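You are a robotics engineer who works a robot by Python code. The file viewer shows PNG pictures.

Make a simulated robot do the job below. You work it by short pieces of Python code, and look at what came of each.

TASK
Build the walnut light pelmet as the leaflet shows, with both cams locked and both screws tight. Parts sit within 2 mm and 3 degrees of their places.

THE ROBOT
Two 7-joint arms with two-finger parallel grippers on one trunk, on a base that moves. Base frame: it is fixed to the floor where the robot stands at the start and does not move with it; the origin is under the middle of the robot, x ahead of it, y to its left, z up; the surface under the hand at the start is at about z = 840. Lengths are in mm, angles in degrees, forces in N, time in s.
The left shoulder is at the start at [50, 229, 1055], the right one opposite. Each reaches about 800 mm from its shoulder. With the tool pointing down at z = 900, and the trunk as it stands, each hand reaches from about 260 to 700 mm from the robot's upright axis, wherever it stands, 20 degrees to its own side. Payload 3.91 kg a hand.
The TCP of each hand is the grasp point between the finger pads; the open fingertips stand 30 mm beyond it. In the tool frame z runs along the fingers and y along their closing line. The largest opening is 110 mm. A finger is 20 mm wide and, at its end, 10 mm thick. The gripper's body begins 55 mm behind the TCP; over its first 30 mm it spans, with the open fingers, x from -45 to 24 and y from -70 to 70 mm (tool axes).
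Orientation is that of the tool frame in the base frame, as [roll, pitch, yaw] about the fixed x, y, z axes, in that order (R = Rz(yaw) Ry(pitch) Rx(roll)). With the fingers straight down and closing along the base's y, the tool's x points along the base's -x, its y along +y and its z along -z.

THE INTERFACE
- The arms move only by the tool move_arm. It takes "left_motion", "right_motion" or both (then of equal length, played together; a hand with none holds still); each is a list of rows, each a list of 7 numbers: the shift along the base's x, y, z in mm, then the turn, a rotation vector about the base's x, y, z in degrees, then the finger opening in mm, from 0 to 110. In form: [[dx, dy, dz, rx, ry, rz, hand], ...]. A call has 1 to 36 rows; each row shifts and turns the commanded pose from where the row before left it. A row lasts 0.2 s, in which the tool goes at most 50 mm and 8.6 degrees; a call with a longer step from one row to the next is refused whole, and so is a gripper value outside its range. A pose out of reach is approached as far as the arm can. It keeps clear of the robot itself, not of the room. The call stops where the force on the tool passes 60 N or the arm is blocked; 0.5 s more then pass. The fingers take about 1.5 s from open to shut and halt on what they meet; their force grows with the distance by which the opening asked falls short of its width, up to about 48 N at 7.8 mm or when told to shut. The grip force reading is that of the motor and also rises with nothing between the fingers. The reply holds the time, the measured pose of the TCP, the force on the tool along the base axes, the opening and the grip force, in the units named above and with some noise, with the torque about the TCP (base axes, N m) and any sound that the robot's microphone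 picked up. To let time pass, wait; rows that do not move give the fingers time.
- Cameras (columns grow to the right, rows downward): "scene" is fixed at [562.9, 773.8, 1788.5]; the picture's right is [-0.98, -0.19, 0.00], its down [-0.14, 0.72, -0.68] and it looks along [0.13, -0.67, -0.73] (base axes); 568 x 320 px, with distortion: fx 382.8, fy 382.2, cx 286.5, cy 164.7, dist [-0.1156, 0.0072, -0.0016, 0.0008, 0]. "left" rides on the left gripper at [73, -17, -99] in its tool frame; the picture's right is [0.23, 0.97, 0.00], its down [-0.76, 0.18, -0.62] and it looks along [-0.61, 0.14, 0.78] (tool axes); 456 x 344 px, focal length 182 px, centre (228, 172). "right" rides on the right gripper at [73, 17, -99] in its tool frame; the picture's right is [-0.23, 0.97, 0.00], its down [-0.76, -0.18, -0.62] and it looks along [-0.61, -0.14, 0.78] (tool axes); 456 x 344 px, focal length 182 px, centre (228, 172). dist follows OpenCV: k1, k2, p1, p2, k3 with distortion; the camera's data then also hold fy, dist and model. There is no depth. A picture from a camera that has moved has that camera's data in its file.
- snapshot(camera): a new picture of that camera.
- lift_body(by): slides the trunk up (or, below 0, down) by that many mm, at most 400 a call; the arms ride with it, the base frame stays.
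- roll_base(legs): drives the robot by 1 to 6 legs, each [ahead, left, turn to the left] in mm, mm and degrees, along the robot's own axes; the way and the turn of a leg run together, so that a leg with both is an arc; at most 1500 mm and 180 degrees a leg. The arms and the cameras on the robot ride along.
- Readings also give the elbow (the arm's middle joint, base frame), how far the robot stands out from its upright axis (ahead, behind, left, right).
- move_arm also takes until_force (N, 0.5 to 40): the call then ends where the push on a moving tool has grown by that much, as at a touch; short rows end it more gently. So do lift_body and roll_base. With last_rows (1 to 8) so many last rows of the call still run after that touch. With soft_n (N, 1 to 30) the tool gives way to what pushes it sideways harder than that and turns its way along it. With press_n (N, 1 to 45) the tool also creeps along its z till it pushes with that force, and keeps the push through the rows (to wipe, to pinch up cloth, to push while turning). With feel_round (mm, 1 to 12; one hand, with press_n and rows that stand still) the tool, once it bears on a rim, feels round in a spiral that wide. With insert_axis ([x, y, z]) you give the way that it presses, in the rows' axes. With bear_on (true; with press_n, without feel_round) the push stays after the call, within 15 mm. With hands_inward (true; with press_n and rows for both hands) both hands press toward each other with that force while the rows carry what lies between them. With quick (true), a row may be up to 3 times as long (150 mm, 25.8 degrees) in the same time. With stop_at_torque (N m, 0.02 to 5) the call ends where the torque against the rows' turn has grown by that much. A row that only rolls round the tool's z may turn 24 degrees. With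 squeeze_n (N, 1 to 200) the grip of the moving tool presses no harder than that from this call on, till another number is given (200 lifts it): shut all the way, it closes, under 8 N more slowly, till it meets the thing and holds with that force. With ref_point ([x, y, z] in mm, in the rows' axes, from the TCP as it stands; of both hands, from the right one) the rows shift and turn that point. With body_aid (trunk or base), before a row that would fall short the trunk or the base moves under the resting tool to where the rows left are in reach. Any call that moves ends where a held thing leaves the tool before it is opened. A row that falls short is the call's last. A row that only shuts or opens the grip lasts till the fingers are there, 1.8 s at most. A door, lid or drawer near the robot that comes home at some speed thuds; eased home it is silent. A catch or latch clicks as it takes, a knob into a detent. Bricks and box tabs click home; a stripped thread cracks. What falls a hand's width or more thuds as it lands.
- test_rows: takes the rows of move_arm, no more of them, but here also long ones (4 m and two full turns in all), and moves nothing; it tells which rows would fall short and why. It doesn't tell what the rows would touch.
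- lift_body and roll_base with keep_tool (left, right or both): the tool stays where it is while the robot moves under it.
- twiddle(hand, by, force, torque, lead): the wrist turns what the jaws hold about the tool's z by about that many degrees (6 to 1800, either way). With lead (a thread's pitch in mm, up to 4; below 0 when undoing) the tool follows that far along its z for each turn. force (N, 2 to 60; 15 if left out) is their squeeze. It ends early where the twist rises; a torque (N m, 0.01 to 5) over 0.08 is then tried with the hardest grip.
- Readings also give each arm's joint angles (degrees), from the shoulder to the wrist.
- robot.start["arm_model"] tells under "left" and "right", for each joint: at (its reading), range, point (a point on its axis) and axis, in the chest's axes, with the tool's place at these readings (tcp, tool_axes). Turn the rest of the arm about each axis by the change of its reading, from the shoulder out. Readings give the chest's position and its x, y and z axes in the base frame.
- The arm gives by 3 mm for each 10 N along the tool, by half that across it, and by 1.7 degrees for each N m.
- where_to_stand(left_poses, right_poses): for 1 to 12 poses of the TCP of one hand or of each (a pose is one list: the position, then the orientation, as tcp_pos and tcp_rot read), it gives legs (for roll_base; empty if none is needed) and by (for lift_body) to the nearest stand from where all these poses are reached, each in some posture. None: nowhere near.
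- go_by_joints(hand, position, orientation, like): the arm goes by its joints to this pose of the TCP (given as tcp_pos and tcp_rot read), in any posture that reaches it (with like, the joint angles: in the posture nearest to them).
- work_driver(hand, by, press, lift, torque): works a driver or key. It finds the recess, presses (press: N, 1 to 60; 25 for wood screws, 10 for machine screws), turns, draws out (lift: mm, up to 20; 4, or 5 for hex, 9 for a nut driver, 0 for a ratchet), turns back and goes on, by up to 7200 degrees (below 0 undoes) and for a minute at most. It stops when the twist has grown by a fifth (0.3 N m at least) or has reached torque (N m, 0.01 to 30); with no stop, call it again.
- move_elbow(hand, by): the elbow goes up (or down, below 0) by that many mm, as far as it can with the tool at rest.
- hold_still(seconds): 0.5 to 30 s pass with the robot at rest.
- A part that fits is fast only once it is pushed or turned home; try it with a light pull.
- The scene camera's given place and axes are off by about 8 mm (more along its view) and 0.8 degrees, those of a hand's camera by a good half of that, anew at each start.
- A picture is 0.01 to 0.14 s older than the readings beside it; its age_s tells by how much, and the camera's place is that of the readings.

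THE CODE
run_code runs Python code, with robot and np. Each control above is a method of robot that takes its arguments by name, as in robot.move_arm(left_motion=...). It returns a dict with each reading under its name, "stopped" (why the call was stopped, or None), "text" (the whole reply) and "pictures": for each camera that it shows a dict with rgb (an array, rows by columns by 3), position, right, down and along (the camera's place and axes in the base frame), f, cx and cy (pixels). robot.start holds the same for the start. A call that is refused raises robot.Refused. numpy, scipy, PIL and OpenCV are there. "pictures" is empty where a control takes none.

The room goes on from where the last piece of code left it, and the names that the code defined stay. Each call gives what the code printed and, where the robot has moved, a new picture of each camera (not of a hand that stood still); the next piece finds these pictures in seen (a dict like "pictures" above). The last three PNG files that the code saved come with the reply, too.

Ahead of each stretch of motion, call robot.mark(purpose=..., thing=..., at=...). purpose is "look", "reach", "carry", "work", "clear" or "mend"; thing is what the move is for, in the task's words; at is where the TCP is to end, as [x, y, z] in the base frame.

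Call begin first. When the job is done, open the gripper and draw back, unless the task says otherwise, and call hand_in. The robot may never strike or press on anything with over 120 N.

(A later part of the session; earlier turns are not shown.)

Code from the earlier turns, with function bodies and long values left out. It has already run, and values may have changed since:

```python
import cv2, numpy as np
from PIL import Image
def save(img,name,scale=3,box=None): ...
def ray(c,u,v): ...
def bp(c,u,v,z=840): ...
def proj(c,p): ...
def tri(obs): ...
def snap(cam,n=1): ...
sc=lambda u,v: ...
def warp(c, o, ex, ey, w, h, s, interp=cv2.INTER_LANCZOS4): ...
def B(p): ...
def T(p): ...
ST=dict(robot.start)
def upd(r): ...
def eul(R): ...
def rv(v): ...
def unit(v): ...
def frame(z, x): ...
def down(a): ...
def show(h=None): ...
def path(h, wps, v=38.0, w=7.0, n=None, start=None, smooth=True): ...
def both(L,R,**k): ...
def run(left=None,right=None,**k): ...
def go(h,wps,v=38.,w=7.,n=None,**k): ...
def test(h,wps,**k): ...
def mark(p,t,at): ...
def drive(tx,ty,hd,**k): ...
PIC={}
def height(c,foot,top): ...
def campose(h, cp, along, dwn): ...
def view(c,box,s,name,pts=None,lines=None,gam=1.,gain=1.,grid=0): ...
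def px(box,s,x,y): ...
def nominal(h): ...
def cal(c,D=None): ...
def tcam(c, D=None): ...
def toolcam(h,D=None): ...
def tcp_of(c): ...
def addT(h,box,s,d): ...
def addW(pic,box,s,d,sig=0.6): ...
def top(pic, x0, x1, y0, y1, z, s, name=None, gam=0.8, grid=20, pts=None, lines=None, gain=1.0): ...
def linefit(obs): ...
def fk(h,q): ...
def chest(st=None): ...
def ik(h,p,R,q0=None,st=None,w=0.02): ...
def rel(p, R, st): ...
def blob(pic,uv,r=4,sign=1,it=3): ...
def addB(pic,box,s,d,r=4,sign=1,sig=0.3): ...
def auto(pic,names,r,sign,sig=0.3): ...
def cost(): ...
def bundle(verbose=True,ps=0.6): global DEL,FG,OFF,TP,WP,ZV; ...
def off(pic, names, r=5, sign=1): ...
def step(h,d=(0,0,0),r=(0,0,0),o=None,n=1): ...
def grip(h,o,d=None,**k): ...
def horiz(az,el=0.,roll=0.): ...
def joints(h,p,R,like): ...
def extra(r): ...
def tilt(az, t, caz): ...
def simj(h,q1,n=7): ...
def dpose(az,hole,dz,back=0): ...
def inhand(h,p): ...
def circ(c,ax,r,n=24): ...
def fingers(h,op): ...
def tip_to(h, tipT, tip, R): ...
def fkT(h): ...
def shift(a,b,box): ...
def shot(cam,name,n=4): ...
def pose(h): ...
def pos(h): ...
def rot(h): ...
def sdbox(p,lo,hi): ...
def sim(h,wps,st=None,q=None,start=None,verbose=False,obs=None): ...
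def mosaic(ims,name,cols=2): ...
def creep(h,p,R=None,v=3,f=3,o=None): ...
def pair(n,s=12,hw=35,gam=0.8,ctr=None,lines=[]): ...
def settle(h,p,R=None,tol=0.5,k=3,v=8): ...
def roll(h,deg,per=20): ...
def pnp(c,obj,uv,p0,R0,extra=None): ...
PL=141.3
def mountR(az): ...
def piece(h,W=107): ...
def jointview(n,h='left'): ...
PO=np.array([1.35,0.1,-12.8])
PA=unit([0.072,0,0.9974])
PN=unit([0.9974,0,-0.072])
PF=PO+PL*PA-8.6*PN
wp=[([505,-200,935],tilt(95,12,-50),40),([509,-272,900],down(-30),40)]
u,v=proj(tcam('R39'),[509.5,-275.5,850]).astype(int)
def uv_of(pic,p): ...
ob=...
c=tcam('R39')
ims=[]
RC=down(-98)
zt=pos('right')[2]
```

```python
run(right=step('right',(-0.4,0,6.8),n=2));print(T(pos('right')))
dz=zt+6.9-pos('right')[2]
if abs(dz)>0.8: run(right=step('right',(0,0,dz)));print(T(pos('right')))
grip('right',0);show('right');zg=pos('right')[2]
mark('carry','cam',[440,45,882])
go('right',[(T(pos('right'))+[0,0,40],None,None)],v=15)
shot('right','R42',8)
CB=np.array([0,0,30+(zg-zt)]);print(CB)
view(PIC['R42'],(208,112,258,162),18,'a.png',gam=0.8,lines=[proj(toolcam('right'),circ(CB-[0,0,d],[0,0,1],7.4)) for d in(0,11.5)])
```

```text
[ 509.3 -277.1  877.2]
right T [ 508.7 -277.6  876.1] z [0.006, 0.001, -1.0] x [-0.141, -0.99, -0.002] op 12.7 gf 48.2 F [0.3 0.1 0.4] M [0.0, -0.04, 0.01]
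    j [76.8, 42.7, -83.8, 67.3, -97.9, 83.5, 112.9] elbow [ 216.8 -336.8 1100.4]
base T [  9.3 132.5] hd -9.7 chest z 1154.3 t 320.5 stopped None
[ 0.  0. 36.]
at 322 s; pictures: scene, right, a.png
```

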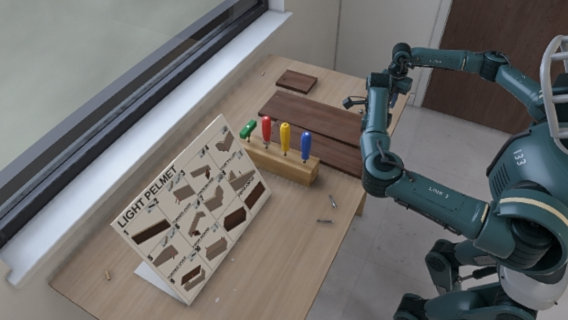

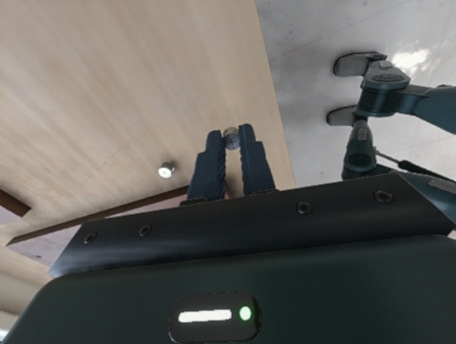

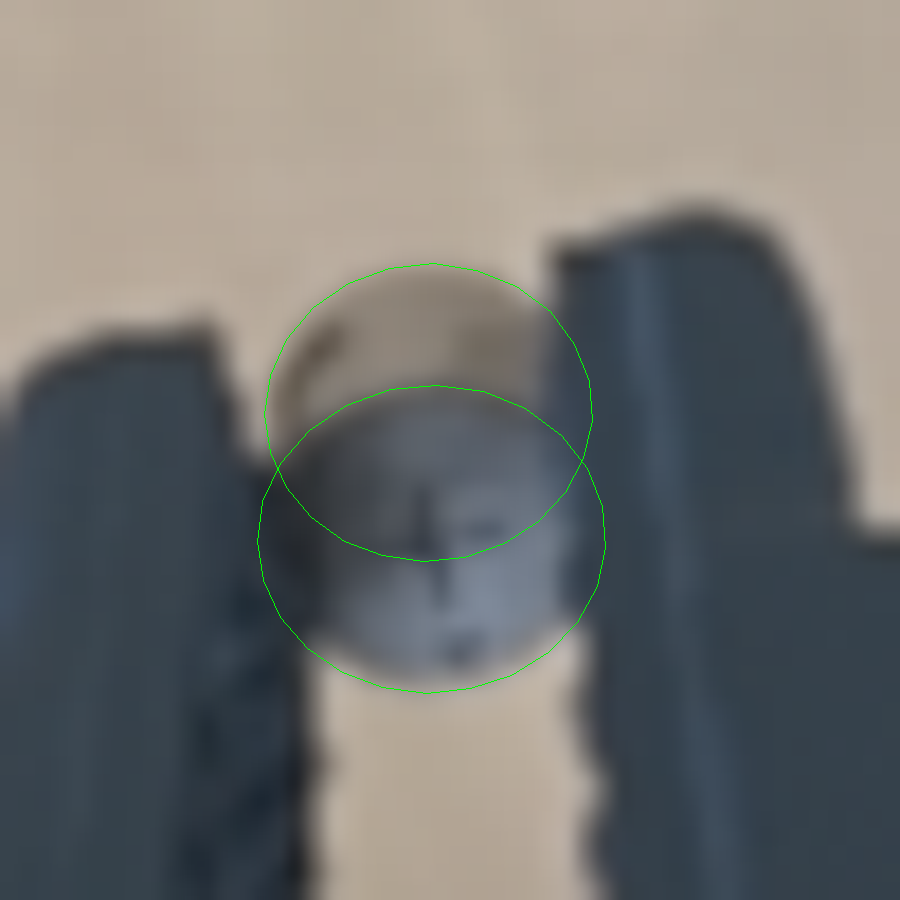

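```python
HC=horiz(-2.8)
tgt=np.array([413,47.5,884.])
for seed in([40,30,-80,120,-35,-55,-105],[20,20,-50,120,-150,40,0]): print(ik('right',tgt,HC,q0=seed))
for az in(30,45,55,65):
    wp=[([480,-200,950],down(-20),None),([440,-110,950],horiz(az,55),None),([420,-30,920],horiz(az,0),None),(tgt,HC,None)]
    print(az,end=' ');sim('right',wp);test('right',wp+[(tgt+[30,0,0],None,None)])
```

```text
(array([ 26.1,  23.8, -83. , 112.2, -60.9, -76.7, -91.6]), 0.0, array([ 130.5, -229.2,  893.5]), array([223.2,  56.7, 884. ]))
(array([ -28.9,  -23. ,  -22.2,  112.1, -114.5,   -3.2,  -95.5]), 0.5, array([-77. ,  44.9, 898.1]), array([223.1,  56.8, 883.2]))
30 right end q [ -28.9  -23.   -22.2  112.1 -113.6   -3.2  -96.4] el [-77.   44.9 898.1] err 0.5 near: {}
right hand would fall short: row 9, 10 (row 9: the arm would meet the robot's body; short by 4.0 mm and 1.0 degrees; another posture of the arm reaches the last pose; with body_aid the robot looks for a place from which the rows are in reach)
45 right end q [ 16.4  21.9 -72.8 112.2 -65.6 -68.2 -96. ] el [  90.9 -213.1  873.1] err 0.1 near: {}
right hand would fall short: row 10, 11 (row 10: the arm would meet the robot's body; short by 6.0 mm and 3.0 degrees; another posture of the arm reaches the last pose; with body_aid the robot looks for a place from which the rows are in reach)
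55 right end q [  -1.3   13.4  -53.9  112.2  -74.2  -49.9 -103.8] el [  15.1 -157.5  848.7] err 0 near: {}
every row is in reach
65 right end q [  -5.5   10.1  -49.3  112.2  -76.4  -44.7 -105.7] el [  -3.1 -137.7  846.6] err 0 near: {}
every row is in reach
at 322 s; pictures: scene
```

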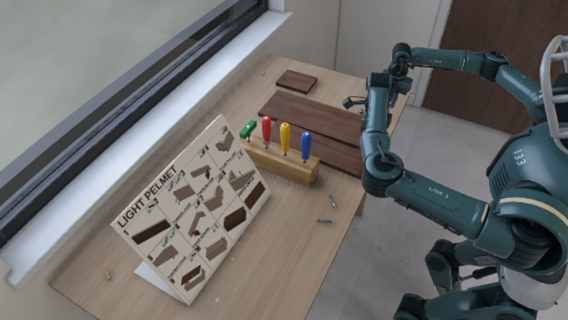

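```python
wp=[([480,-200,950],down(-20),None),([440,-110,950],horiz(58,55),None),([420,-40,925],horiz(58,0),None),(tgt,HC,None)]
rows=path('right',wp,v=30,w=7);print(len(rows),robot.test_rows(right_motion=rows[:36])['text'])
r=run(right=rows);show()
shot('right','R43',8);view(PIC['R43'],(130,20,340,200),6,'a.png',gam=0.7)
```

```text
42 every row is in reach
left T [489.   24.2 986.6] z [-0.072, -0.0, -0.997] x [0.996, -0.05, -0.071] op 106.6 gf 47.5 F [-0.7  1.5  9.7] M [-0.0, 0.05, -0.27]
    j [88.5, 5.7, -83.4, 70.1, -89.5, 96.6, 71.5] elbow [ 401.4  304.  1149.4]
right T [413.1  47.8 884.9] z [0.999, -0.054, 0.002] x [-0.002, 0.004, 1.0] op 12.7 gf 47.5 F [ 0.4 -0.7 -0.7] M [-0.0, -0.03, 0.04]
    j [0.3, 13.4, -55.1, 111.5, -73.5, -51.5, -103.7] elbow [  19.2 -159.6  847.8]
base T [  9.3 132.5] hd -9.7 chest z 1154.1 t 331.4 stopped None
at 331 s; pictures: scene, right, a.png
```

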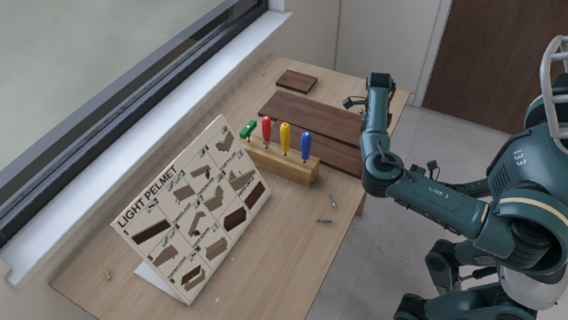

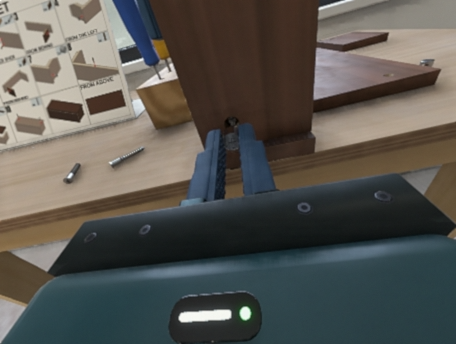

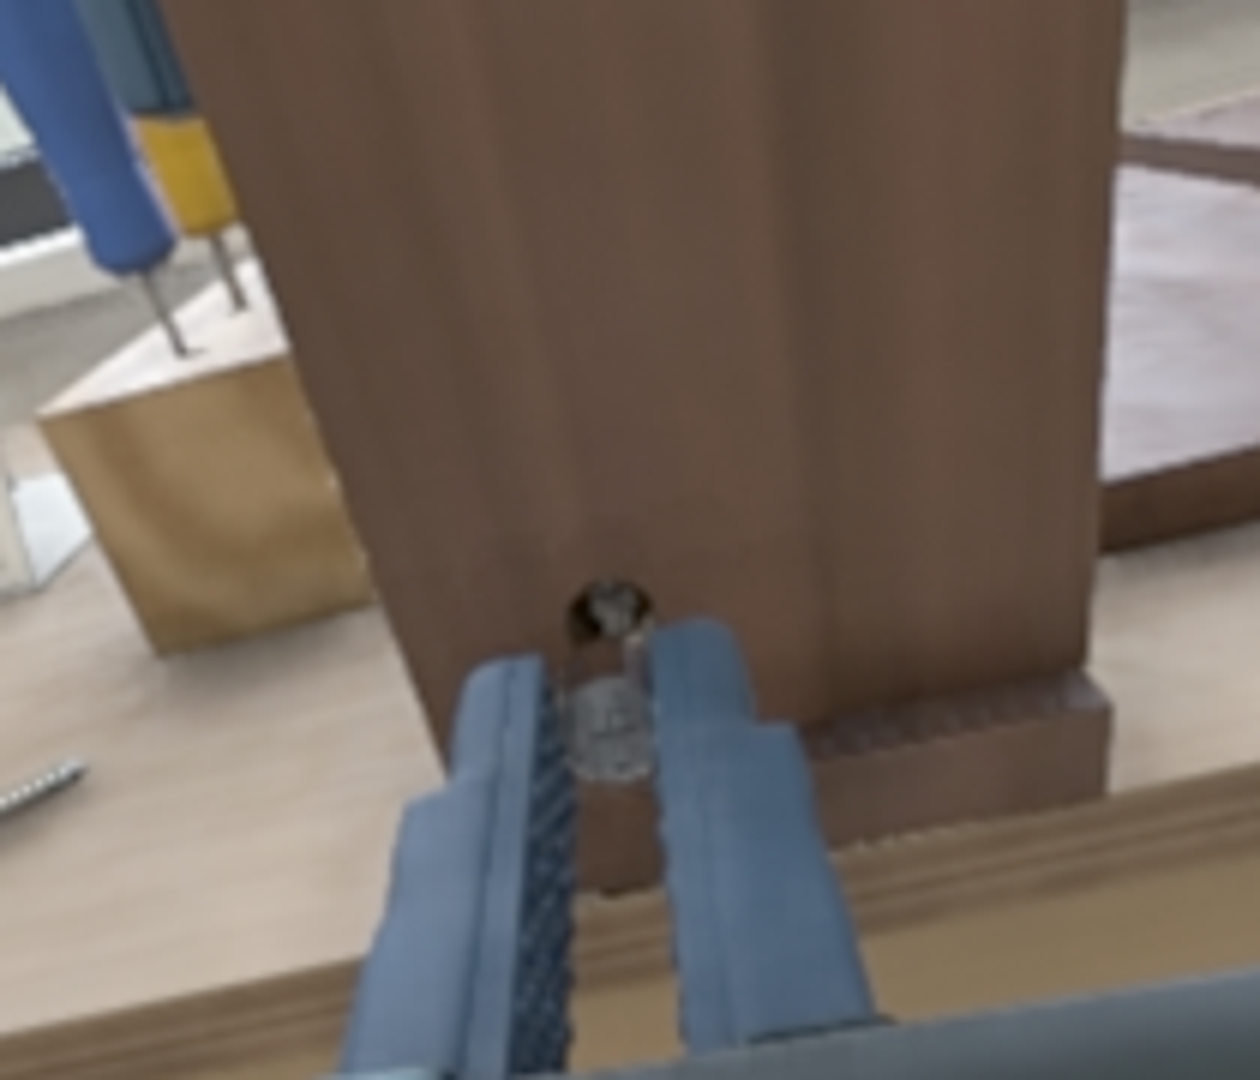

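```python
import inspect
print(PO,PA,PN,PF,PL)
print(ST.keys())
show('right');show('left')
```

```text
[  1.4   0.1 -12.8] [0.1 0.  1. ] [ 1.   0.  -0.1] [  2.9   0.1 128.8] 141.3
dict_keys(['stopped', 'text', 't', 'left_tcp_pos', 'left_tcp_rot', 'left_ft_force', 'left_wrist_torque', 'left_opening', 'left_finger_force', 'left_joint angles', 'left_elbow', 'right_tcp_pos', 'right_tcp_rot', 'right_ft_force', 'right_wrist_torque', 'right_opening', 'right_finger_force', 'right_joint angles', 'right_elbow', 'trunk travel left (down, up)', 'robot x, y, heading', 'stands out', 'chest position', 'chest axes', 'pictures', 'arm_model', "left joints allow a turn about the tool's z of", 'left_mean force', 'right_mean force', 'stopped in row 7 (left hand)', 'stops so far', 'stopped in leg 1', "right joints allow a turn about the tool's z of", 'stopped in row 7 (right hand)', 'the left tool went since the first touch', 'stopped in row 3 (left hand)', 'the right tool went since the first touch', 'fingers rolled', 'strokes', 'turned', 'stopped in row 18 (right hand)', 'stopped in row 1 (left hand)', 'left hand out of reach, approached as far as the arm can', 'stopped in row 9 (left hand)', 'left_still pressing with', 'stopped in row 5 (right hand)'])
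right T [413.1  47.8 884.9] z [0.999, -0.054, 0.002] x [-0.002, 0.004, 1.0] op 12.7 gf 47.5 F [ 0.4 -0.7 -0.7] M [-0.0, -0.03, 0.04]
    j [0.3, 13.4, -55.1, 111.5, -73.5, -51.5, -103.7] elbow [  19.2 -159.6  847.8]
base T [  9.3 132.5] hd -9.7 chest z 1154.1 t 331.4 stopped None
left T [489.   24.2 986.6] z [-0.072, -0.0, -0.997] x [0.996, -0.05, -0.071] op 106.6 gf 47.5 F [-0.7  1.5  9.7] M [-0.0, 0.05, -0.27]
    j [88.5, 5.7, -83.4, 70.1, -89.5, 96.6, 71.5] elbow [ 401.4  304.  1149.4]
base T [  9.3 132.5] hd -9.7 chest z 1154.1 t 331.4 stopped None
at 331 s; pictures: none, as the robot has not moved
```

```python
import dis
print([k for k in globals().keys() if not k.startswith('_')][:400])
print(PIC['R43'].keys())
c=shot('right','R44',4)
view(PIC['R44'],(130,20,330,200),6,'a.png',gam=0.7)
view(PIC['R44'],(0,0,456,344),3,'b.png',gam=0.7)
shot('scene','S44',3)
view(PIC['S44'],(0,0,568,320),3,'c.png',gam=0.8)
```

```text
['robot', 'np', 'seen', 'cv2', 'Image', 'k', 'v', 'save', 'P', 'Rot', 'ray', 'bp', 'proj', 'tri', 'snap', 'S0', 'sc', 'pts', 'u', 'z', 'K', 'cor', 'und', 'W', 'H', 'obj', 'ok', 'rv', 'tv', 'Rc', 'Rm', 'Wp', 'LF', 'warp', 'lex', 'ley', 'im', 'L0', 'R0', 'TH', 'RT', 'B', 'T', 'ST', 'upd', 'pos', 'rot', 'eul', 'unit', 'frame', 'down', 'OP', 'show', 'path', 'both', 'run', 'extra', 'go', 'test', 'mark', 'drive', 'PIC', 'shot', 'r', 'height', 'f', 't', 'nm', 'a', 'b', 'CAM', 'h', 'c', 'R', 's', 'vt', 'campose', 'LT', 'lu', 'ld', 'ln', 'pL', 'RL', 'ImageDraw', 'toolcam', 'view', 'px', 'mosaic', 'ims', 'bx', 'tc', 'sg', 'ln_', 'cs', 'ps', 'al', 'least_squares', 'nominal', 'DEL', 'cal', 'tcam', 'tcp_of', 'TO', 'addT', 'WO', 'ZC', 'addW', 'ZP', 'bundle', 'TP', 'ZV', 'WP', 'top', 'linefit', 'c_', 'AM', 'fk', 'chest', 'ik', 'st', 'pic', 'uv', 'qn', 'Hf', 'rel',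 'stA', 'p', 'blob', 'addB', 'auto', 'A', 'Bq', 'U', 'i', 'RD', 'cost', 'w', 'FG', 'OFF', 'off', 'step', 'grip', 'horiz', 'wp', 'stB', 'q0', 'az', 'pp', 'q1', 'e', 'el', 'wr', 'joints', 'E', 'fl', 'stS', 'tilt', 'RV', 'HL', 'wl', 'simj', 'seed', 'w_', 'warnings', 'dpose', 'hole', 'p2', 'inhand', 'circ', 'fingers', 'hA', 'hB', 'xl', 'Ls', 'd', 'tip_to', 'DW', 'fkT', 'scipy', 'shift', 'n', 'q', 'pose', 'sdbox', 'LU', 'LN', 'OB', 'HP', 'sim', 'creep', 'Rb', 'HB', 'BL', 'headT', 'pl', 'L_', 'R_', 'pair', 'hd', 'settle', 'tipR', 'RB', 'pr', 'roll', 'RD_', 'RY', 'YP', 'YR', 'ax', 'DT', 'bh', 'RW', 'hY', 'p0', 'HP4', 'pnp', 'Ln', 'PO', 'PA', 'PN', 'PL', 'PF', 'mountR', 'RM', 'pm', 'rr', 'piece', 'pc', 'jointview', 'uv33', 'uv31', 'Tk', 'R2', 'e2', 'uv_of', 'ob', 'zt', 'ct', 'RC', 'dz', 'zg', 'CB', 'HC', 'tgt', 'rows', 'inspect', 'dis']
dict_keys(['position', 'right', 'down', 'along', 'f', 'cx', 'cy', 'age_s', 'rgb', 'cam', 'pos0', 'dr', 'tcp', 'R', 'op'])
at 331 s; pictures: a.png, b.png, c.png
```

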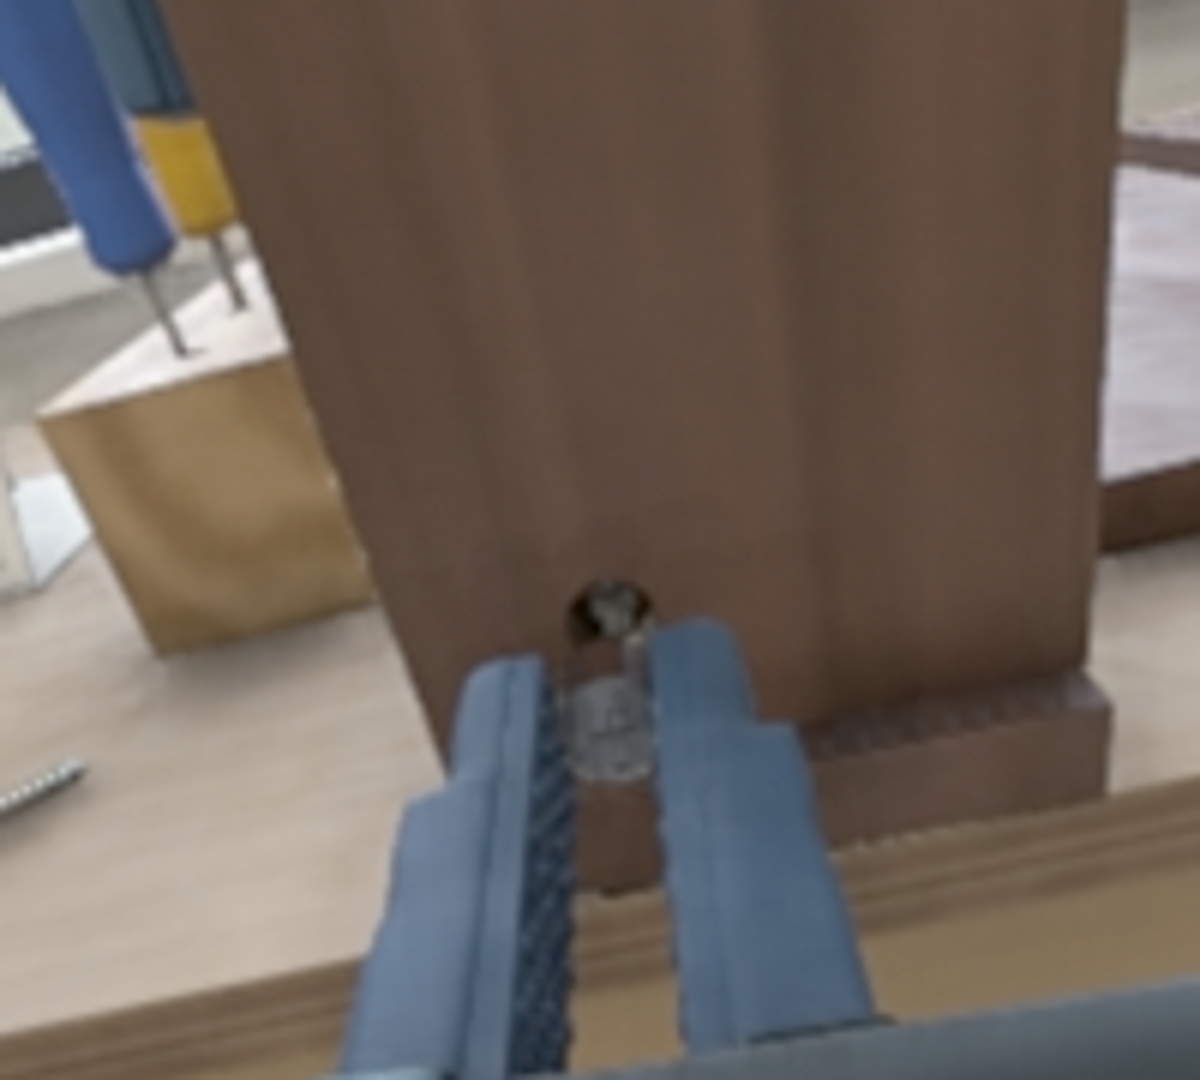

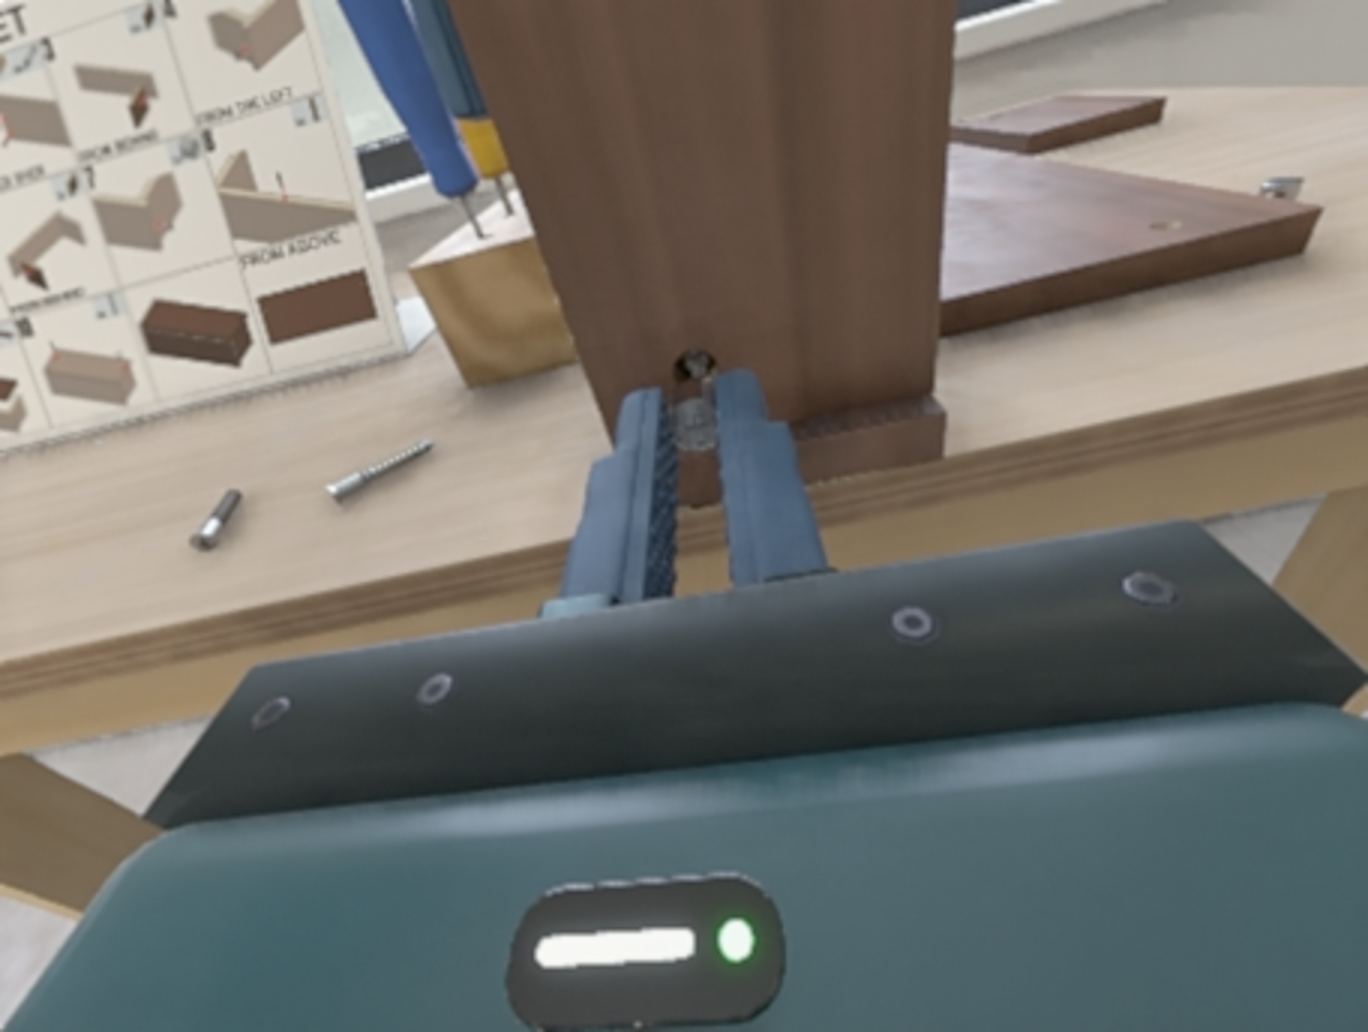

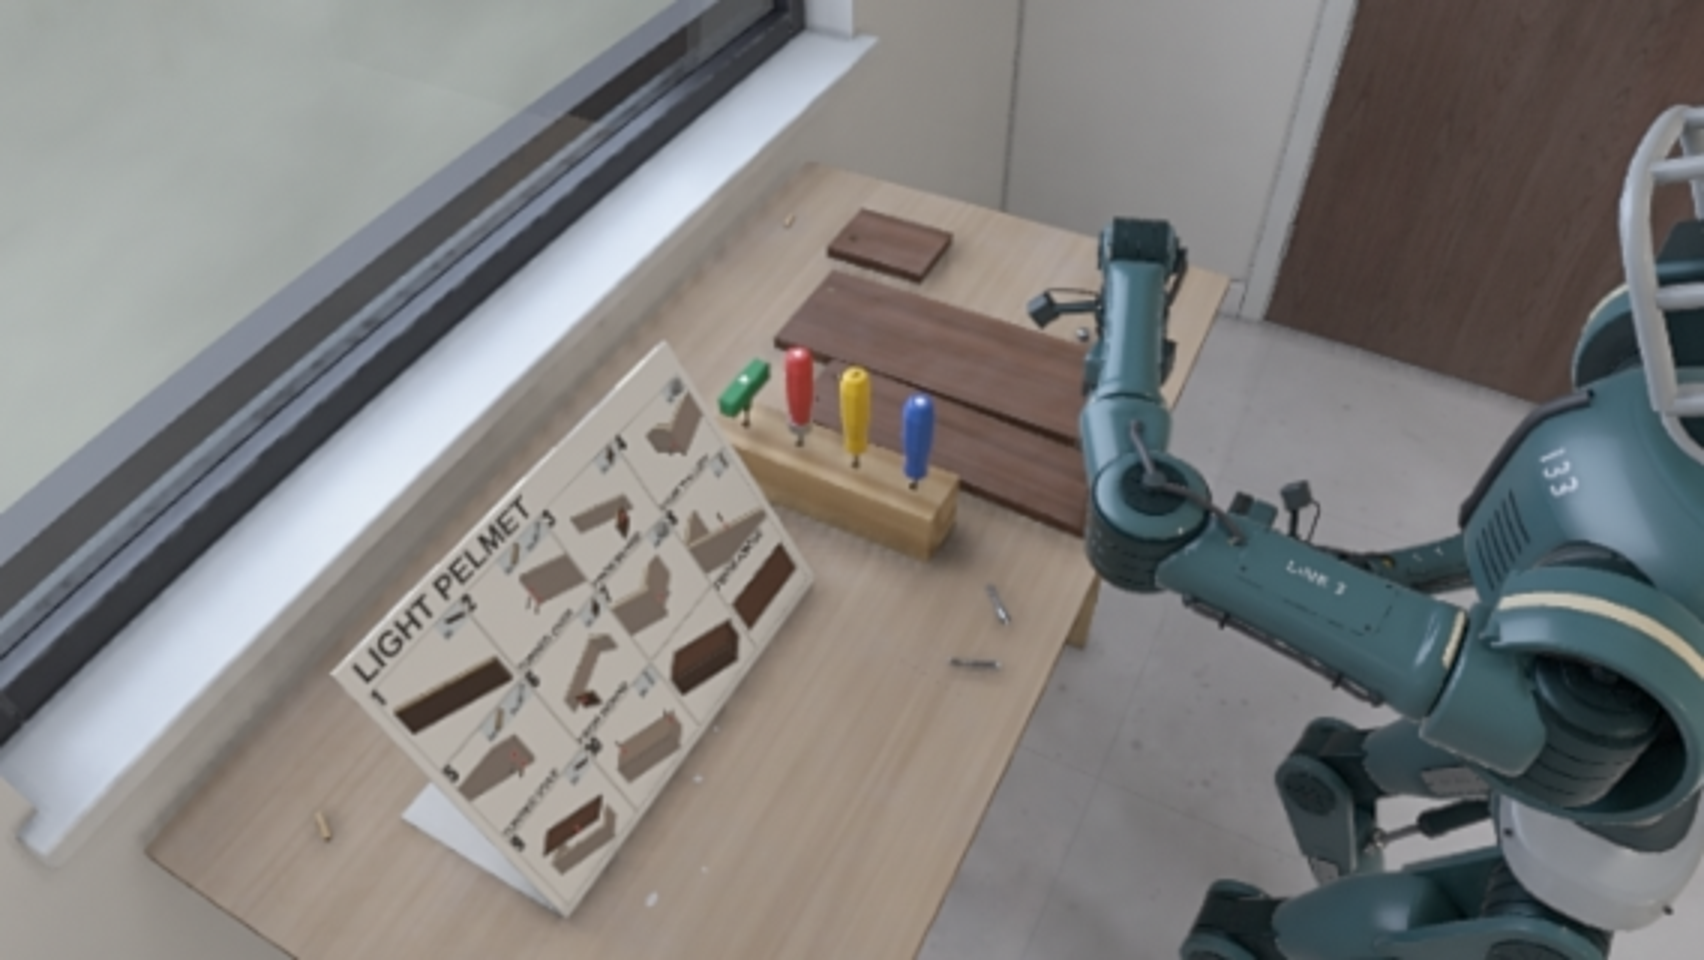

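```python
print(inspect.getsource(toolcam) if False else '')
c=tcam('R44'); tc_=toolcam('right')
print({k:(np.round(v,2) if k!='rgb' and not isinstance(v,str) else None) for k,v in tc_.items() if k!='rgb'})
box=(215,105,250,155); s=30
tcx=dict(tc_); tcx['rgb']=PIC['R44']['rgb']
ls=[circ(np.array([0,0,36.]),np.array([0,0,1.]),7.5),circ(np.array([0,0,24.5]),np.array([0,0,1.]),7.5)]
for zz in [60]:
    ls.append(circ(np.array([0,0,zz*1.]),np.array([0,0,1.]),7.6))
view(tcx,box,s,'a.png',lines=ls,gam=0.6)
view(tcx,box,s,'b.png',gam=0.6)
# hole ray
u,v=px((130,20,330,200),6,610,618)
o=np.array(tc_['position']); d=ray(tc_,u,v); print(d)
```

```text
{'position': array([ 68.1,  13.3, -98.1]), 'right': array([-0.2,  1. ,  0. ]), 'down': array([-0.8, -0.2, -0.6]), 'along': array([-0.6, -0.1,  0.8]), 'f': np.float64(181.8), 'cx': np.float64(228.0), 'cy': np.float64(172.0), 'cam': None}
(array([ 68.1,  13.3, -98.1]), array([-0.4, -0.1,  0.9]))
at 331 s; pictures: a.png, b.png
```

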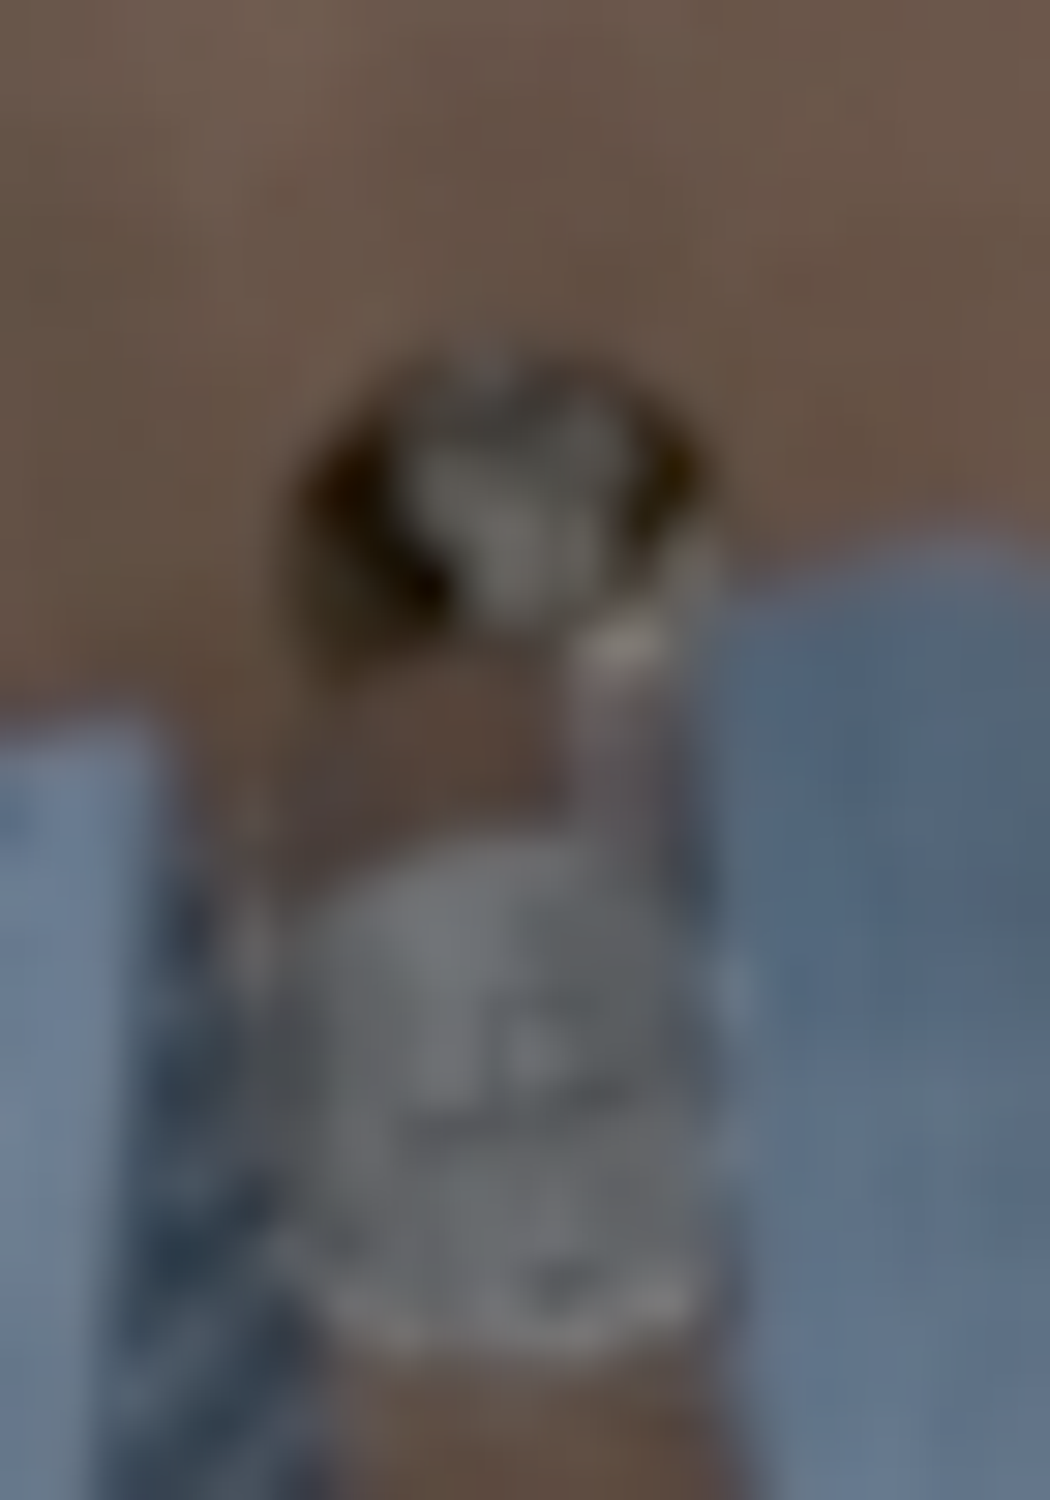

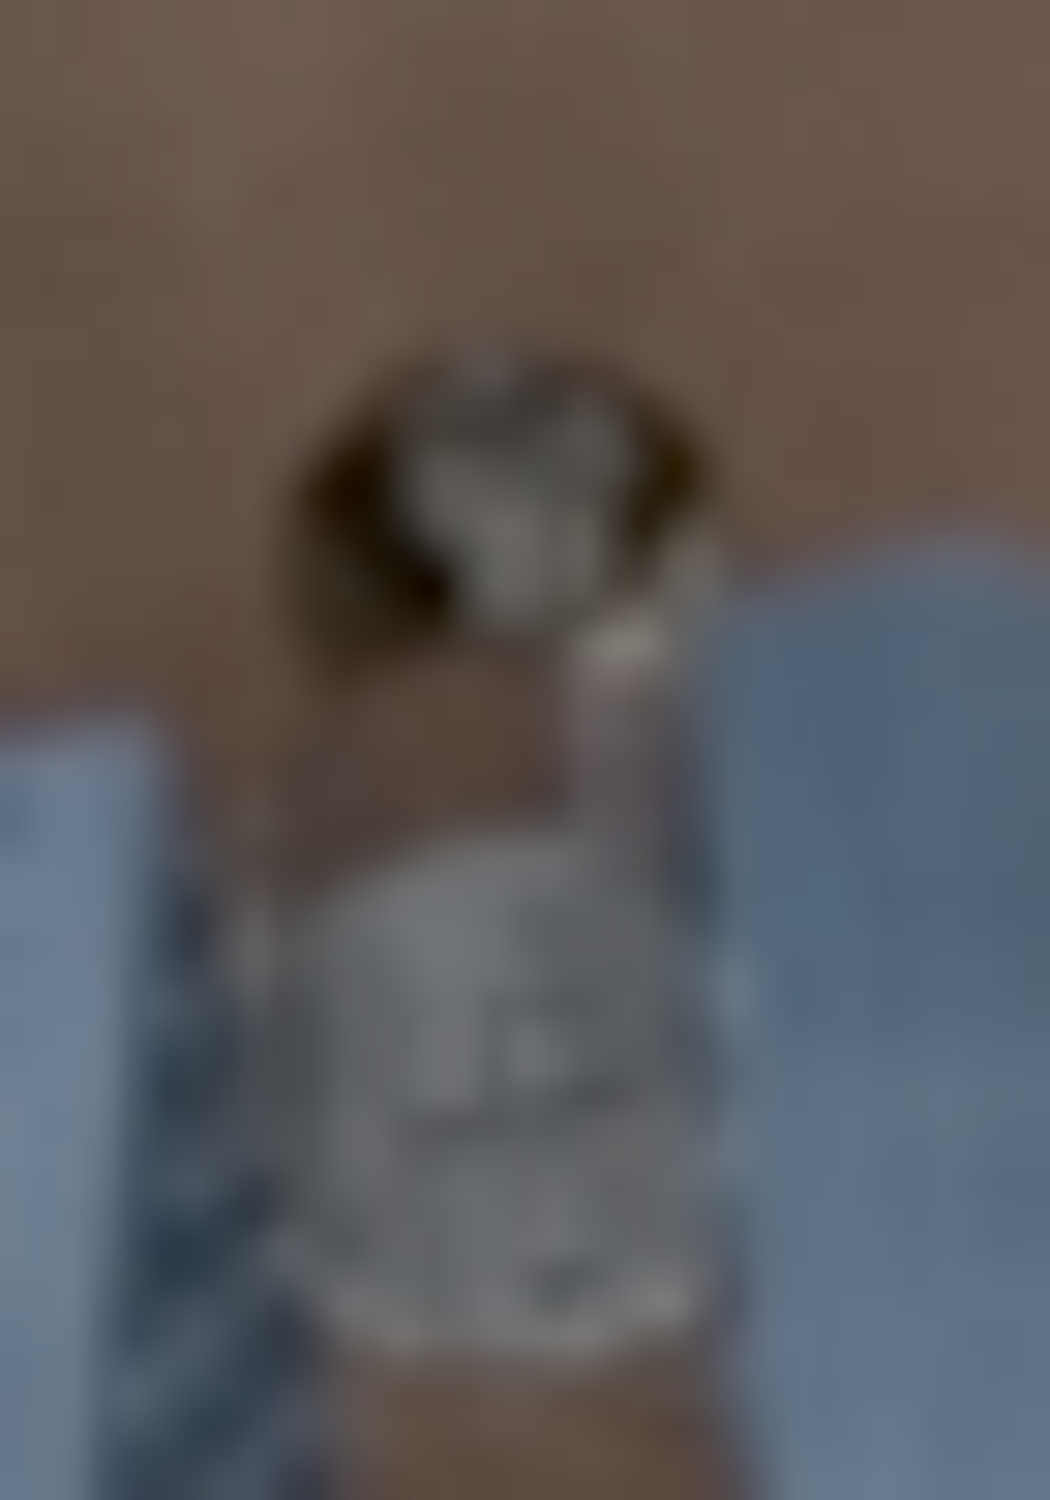

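```python
np.set_printoptions(precision=2,suppress=True)
def ov(c,box,s,name,L=[],P=[],gam=0.7,gain=1.0):
    """c: camera dict with rgb; L: list of 3D polylines; P: list of 3D points"""
    x0,y0,x1,y1=box
    im=np.asarray(c['rgb']).astype(np.float32)
    M=np.array([[s,0,-(x0-0.5)*s-0.5],[0,s,-(y0-0.5)*s-0.5]],np.float32)
    o=cv2.warpAffine(im,M,(int((x1-x0)*s),int((y1-y0)*s)),flags=cv2.INTER_CUBIC)
    o=(np.clip(o*gain/255,0,1)**gam*255).astype(np.uint8)
    o=np.ascontiguousarray(o)
    cols=[(255,0,0),(0,255,0),(0,255,255),(255,255,0),(255,0,255),(255,128,0)]
    def pp(p):
        q=np.array(proj(c,np.array(p,float)),float).ravel()[:2]
        return (q-np.array([x0-0.5,y0-0.5]))*s-0.5
    for i,l in enumerate(L):
        q=np.array([pp(p) for p in l]); cv2.polylines(o,[np.round(q*16).astype(np.int32)],False,cols[i%6],1,cv2.LINE_AA,4)
    for i,p in enumerate(P):
        q=pp(p); cv2.drawMarker(o,(int(round(q[0])),int(round(q[1]))),cols[i%6],cv2.MARKER_CROSS,14,1)
    if name: Image.fromarray(o).save(name)
    return o
print(px(box,30,0,0), px((130,20,330,200),6,0,0))
print(circ(np.array([0,0,36.]),np.array([0,0,1.]),7.5)[:2])
print(proj(tcx,np.array([0,0,36.])))
ov(tcx,box,30,'a.png',L=ls)
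u,v=px((130,20,330,200),6,610,618); o,d=ray(tc_,u,v)
for zz in [56,58,60,62,64]: print(zz,o+d*(zz-o[2])/d[2])
u,v=px((130,20,330,200),6,1087,672); o,d=ray(tc_,u,v)
for zz in [56,58,60,62,64]: print('corner',zz,o+d*(zz-o[2])/d[2])
```

```text
(214.51666666666668, 104.51666666666667) (129.58333333333334, 19.583333333333332)
[[-6.43  3.86 36.  ]
 [-7.21  2.06 36.  ]]
[231.33 134.69]
56 [ 1.51  0.5  56.  ]
58 [ 0.65  0.33 58.  ]
60 [-0.21  0.17 60.  ]
62 [-1.08  0.   62.  ]
64 [-1.94 -0.16 64.  ]
corner 56 [-23.47  70.1   56.  ]
corner 58 [-24.66  70.84  58.  ]
corner 60 [-25.85  71.58  60.  ]
corner 62 [-27.04  72.31  62.  ]
corner 64 [-28.23  73.05  64.  ]
at 331 s; pictures: a.png
```

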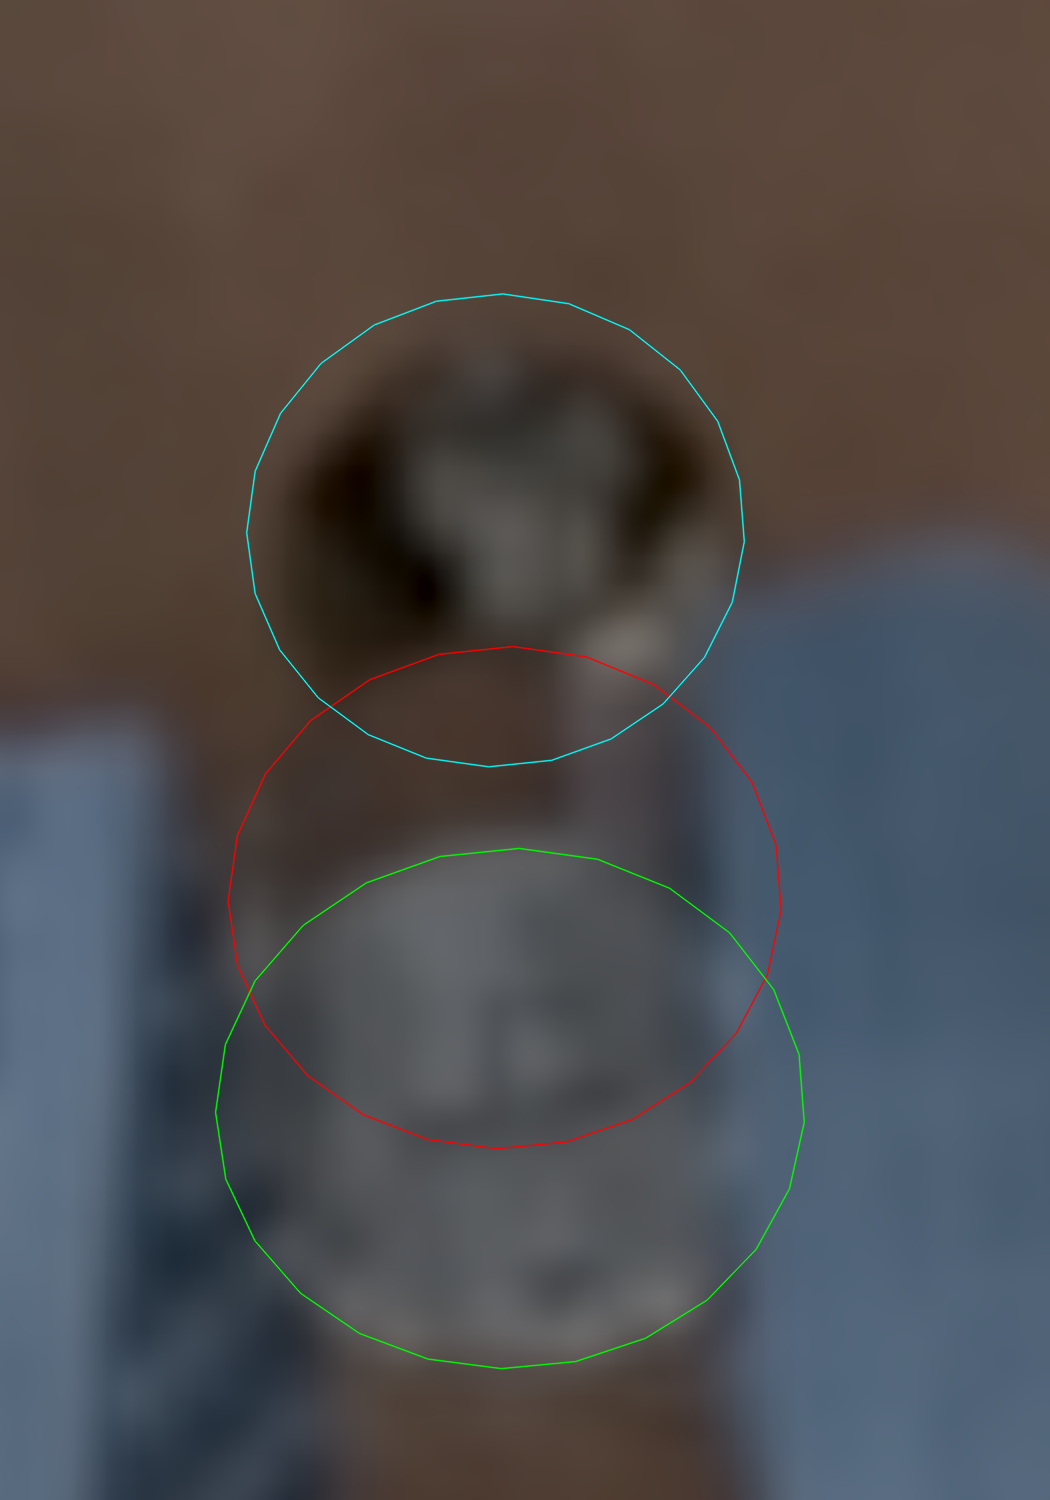

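```python
Rr=rot('right'); p=pos('right')
d=Rr@np.array([-1.2,0.8,21.0])
print(T(p+d))
mark('carry','cam',T(p+Rr@np.array([-1.2,0.8,30.0])))
r=run(right=[[*(d/3),0,0,0,0]]*3+[[0,0,0,0,0,0,0]]*2)
show('right')
shot('right','R45',4)
tcx=dict(toolcam('right')); tcx['rgb']=PIC['R45']['rgb']
ls=[circ(np.array([0,0,36.]),np.array([0,0,1.]),7.5),circ(np.array([0,0,24.5]),np.array([0,0,1.]),7.5),circ(np.array([0,0,39.]),np.array([0,0,1.]),7.5)]
ov(tcx,(215,115,250,155),30,'a.png',L=ls)
ov(tcx,(130,20,330,200),6,'b.png')
```

```text
[434.04  45.82 883.76]
right T [433.18  47.22 882.73] z [0.999, -0.049, 0.002] x [-0.002, 0.004, 1.0] op 12.7 gf 48.2 F [ 0.11  0.34 -0.1 ] M [0.0, 0.03, -0.02]
    j [2.9, 12.3, -53.8, 108.7, -71.5, -50.0, -103.6] elbow [  34.77 -158.82  848.1 ]
base T [  9.28 132.53] hd -9.7 chest z 1154.1 t 332.6 stopped None
at 333 s; pictures: scene, right, a.png, b.png
```

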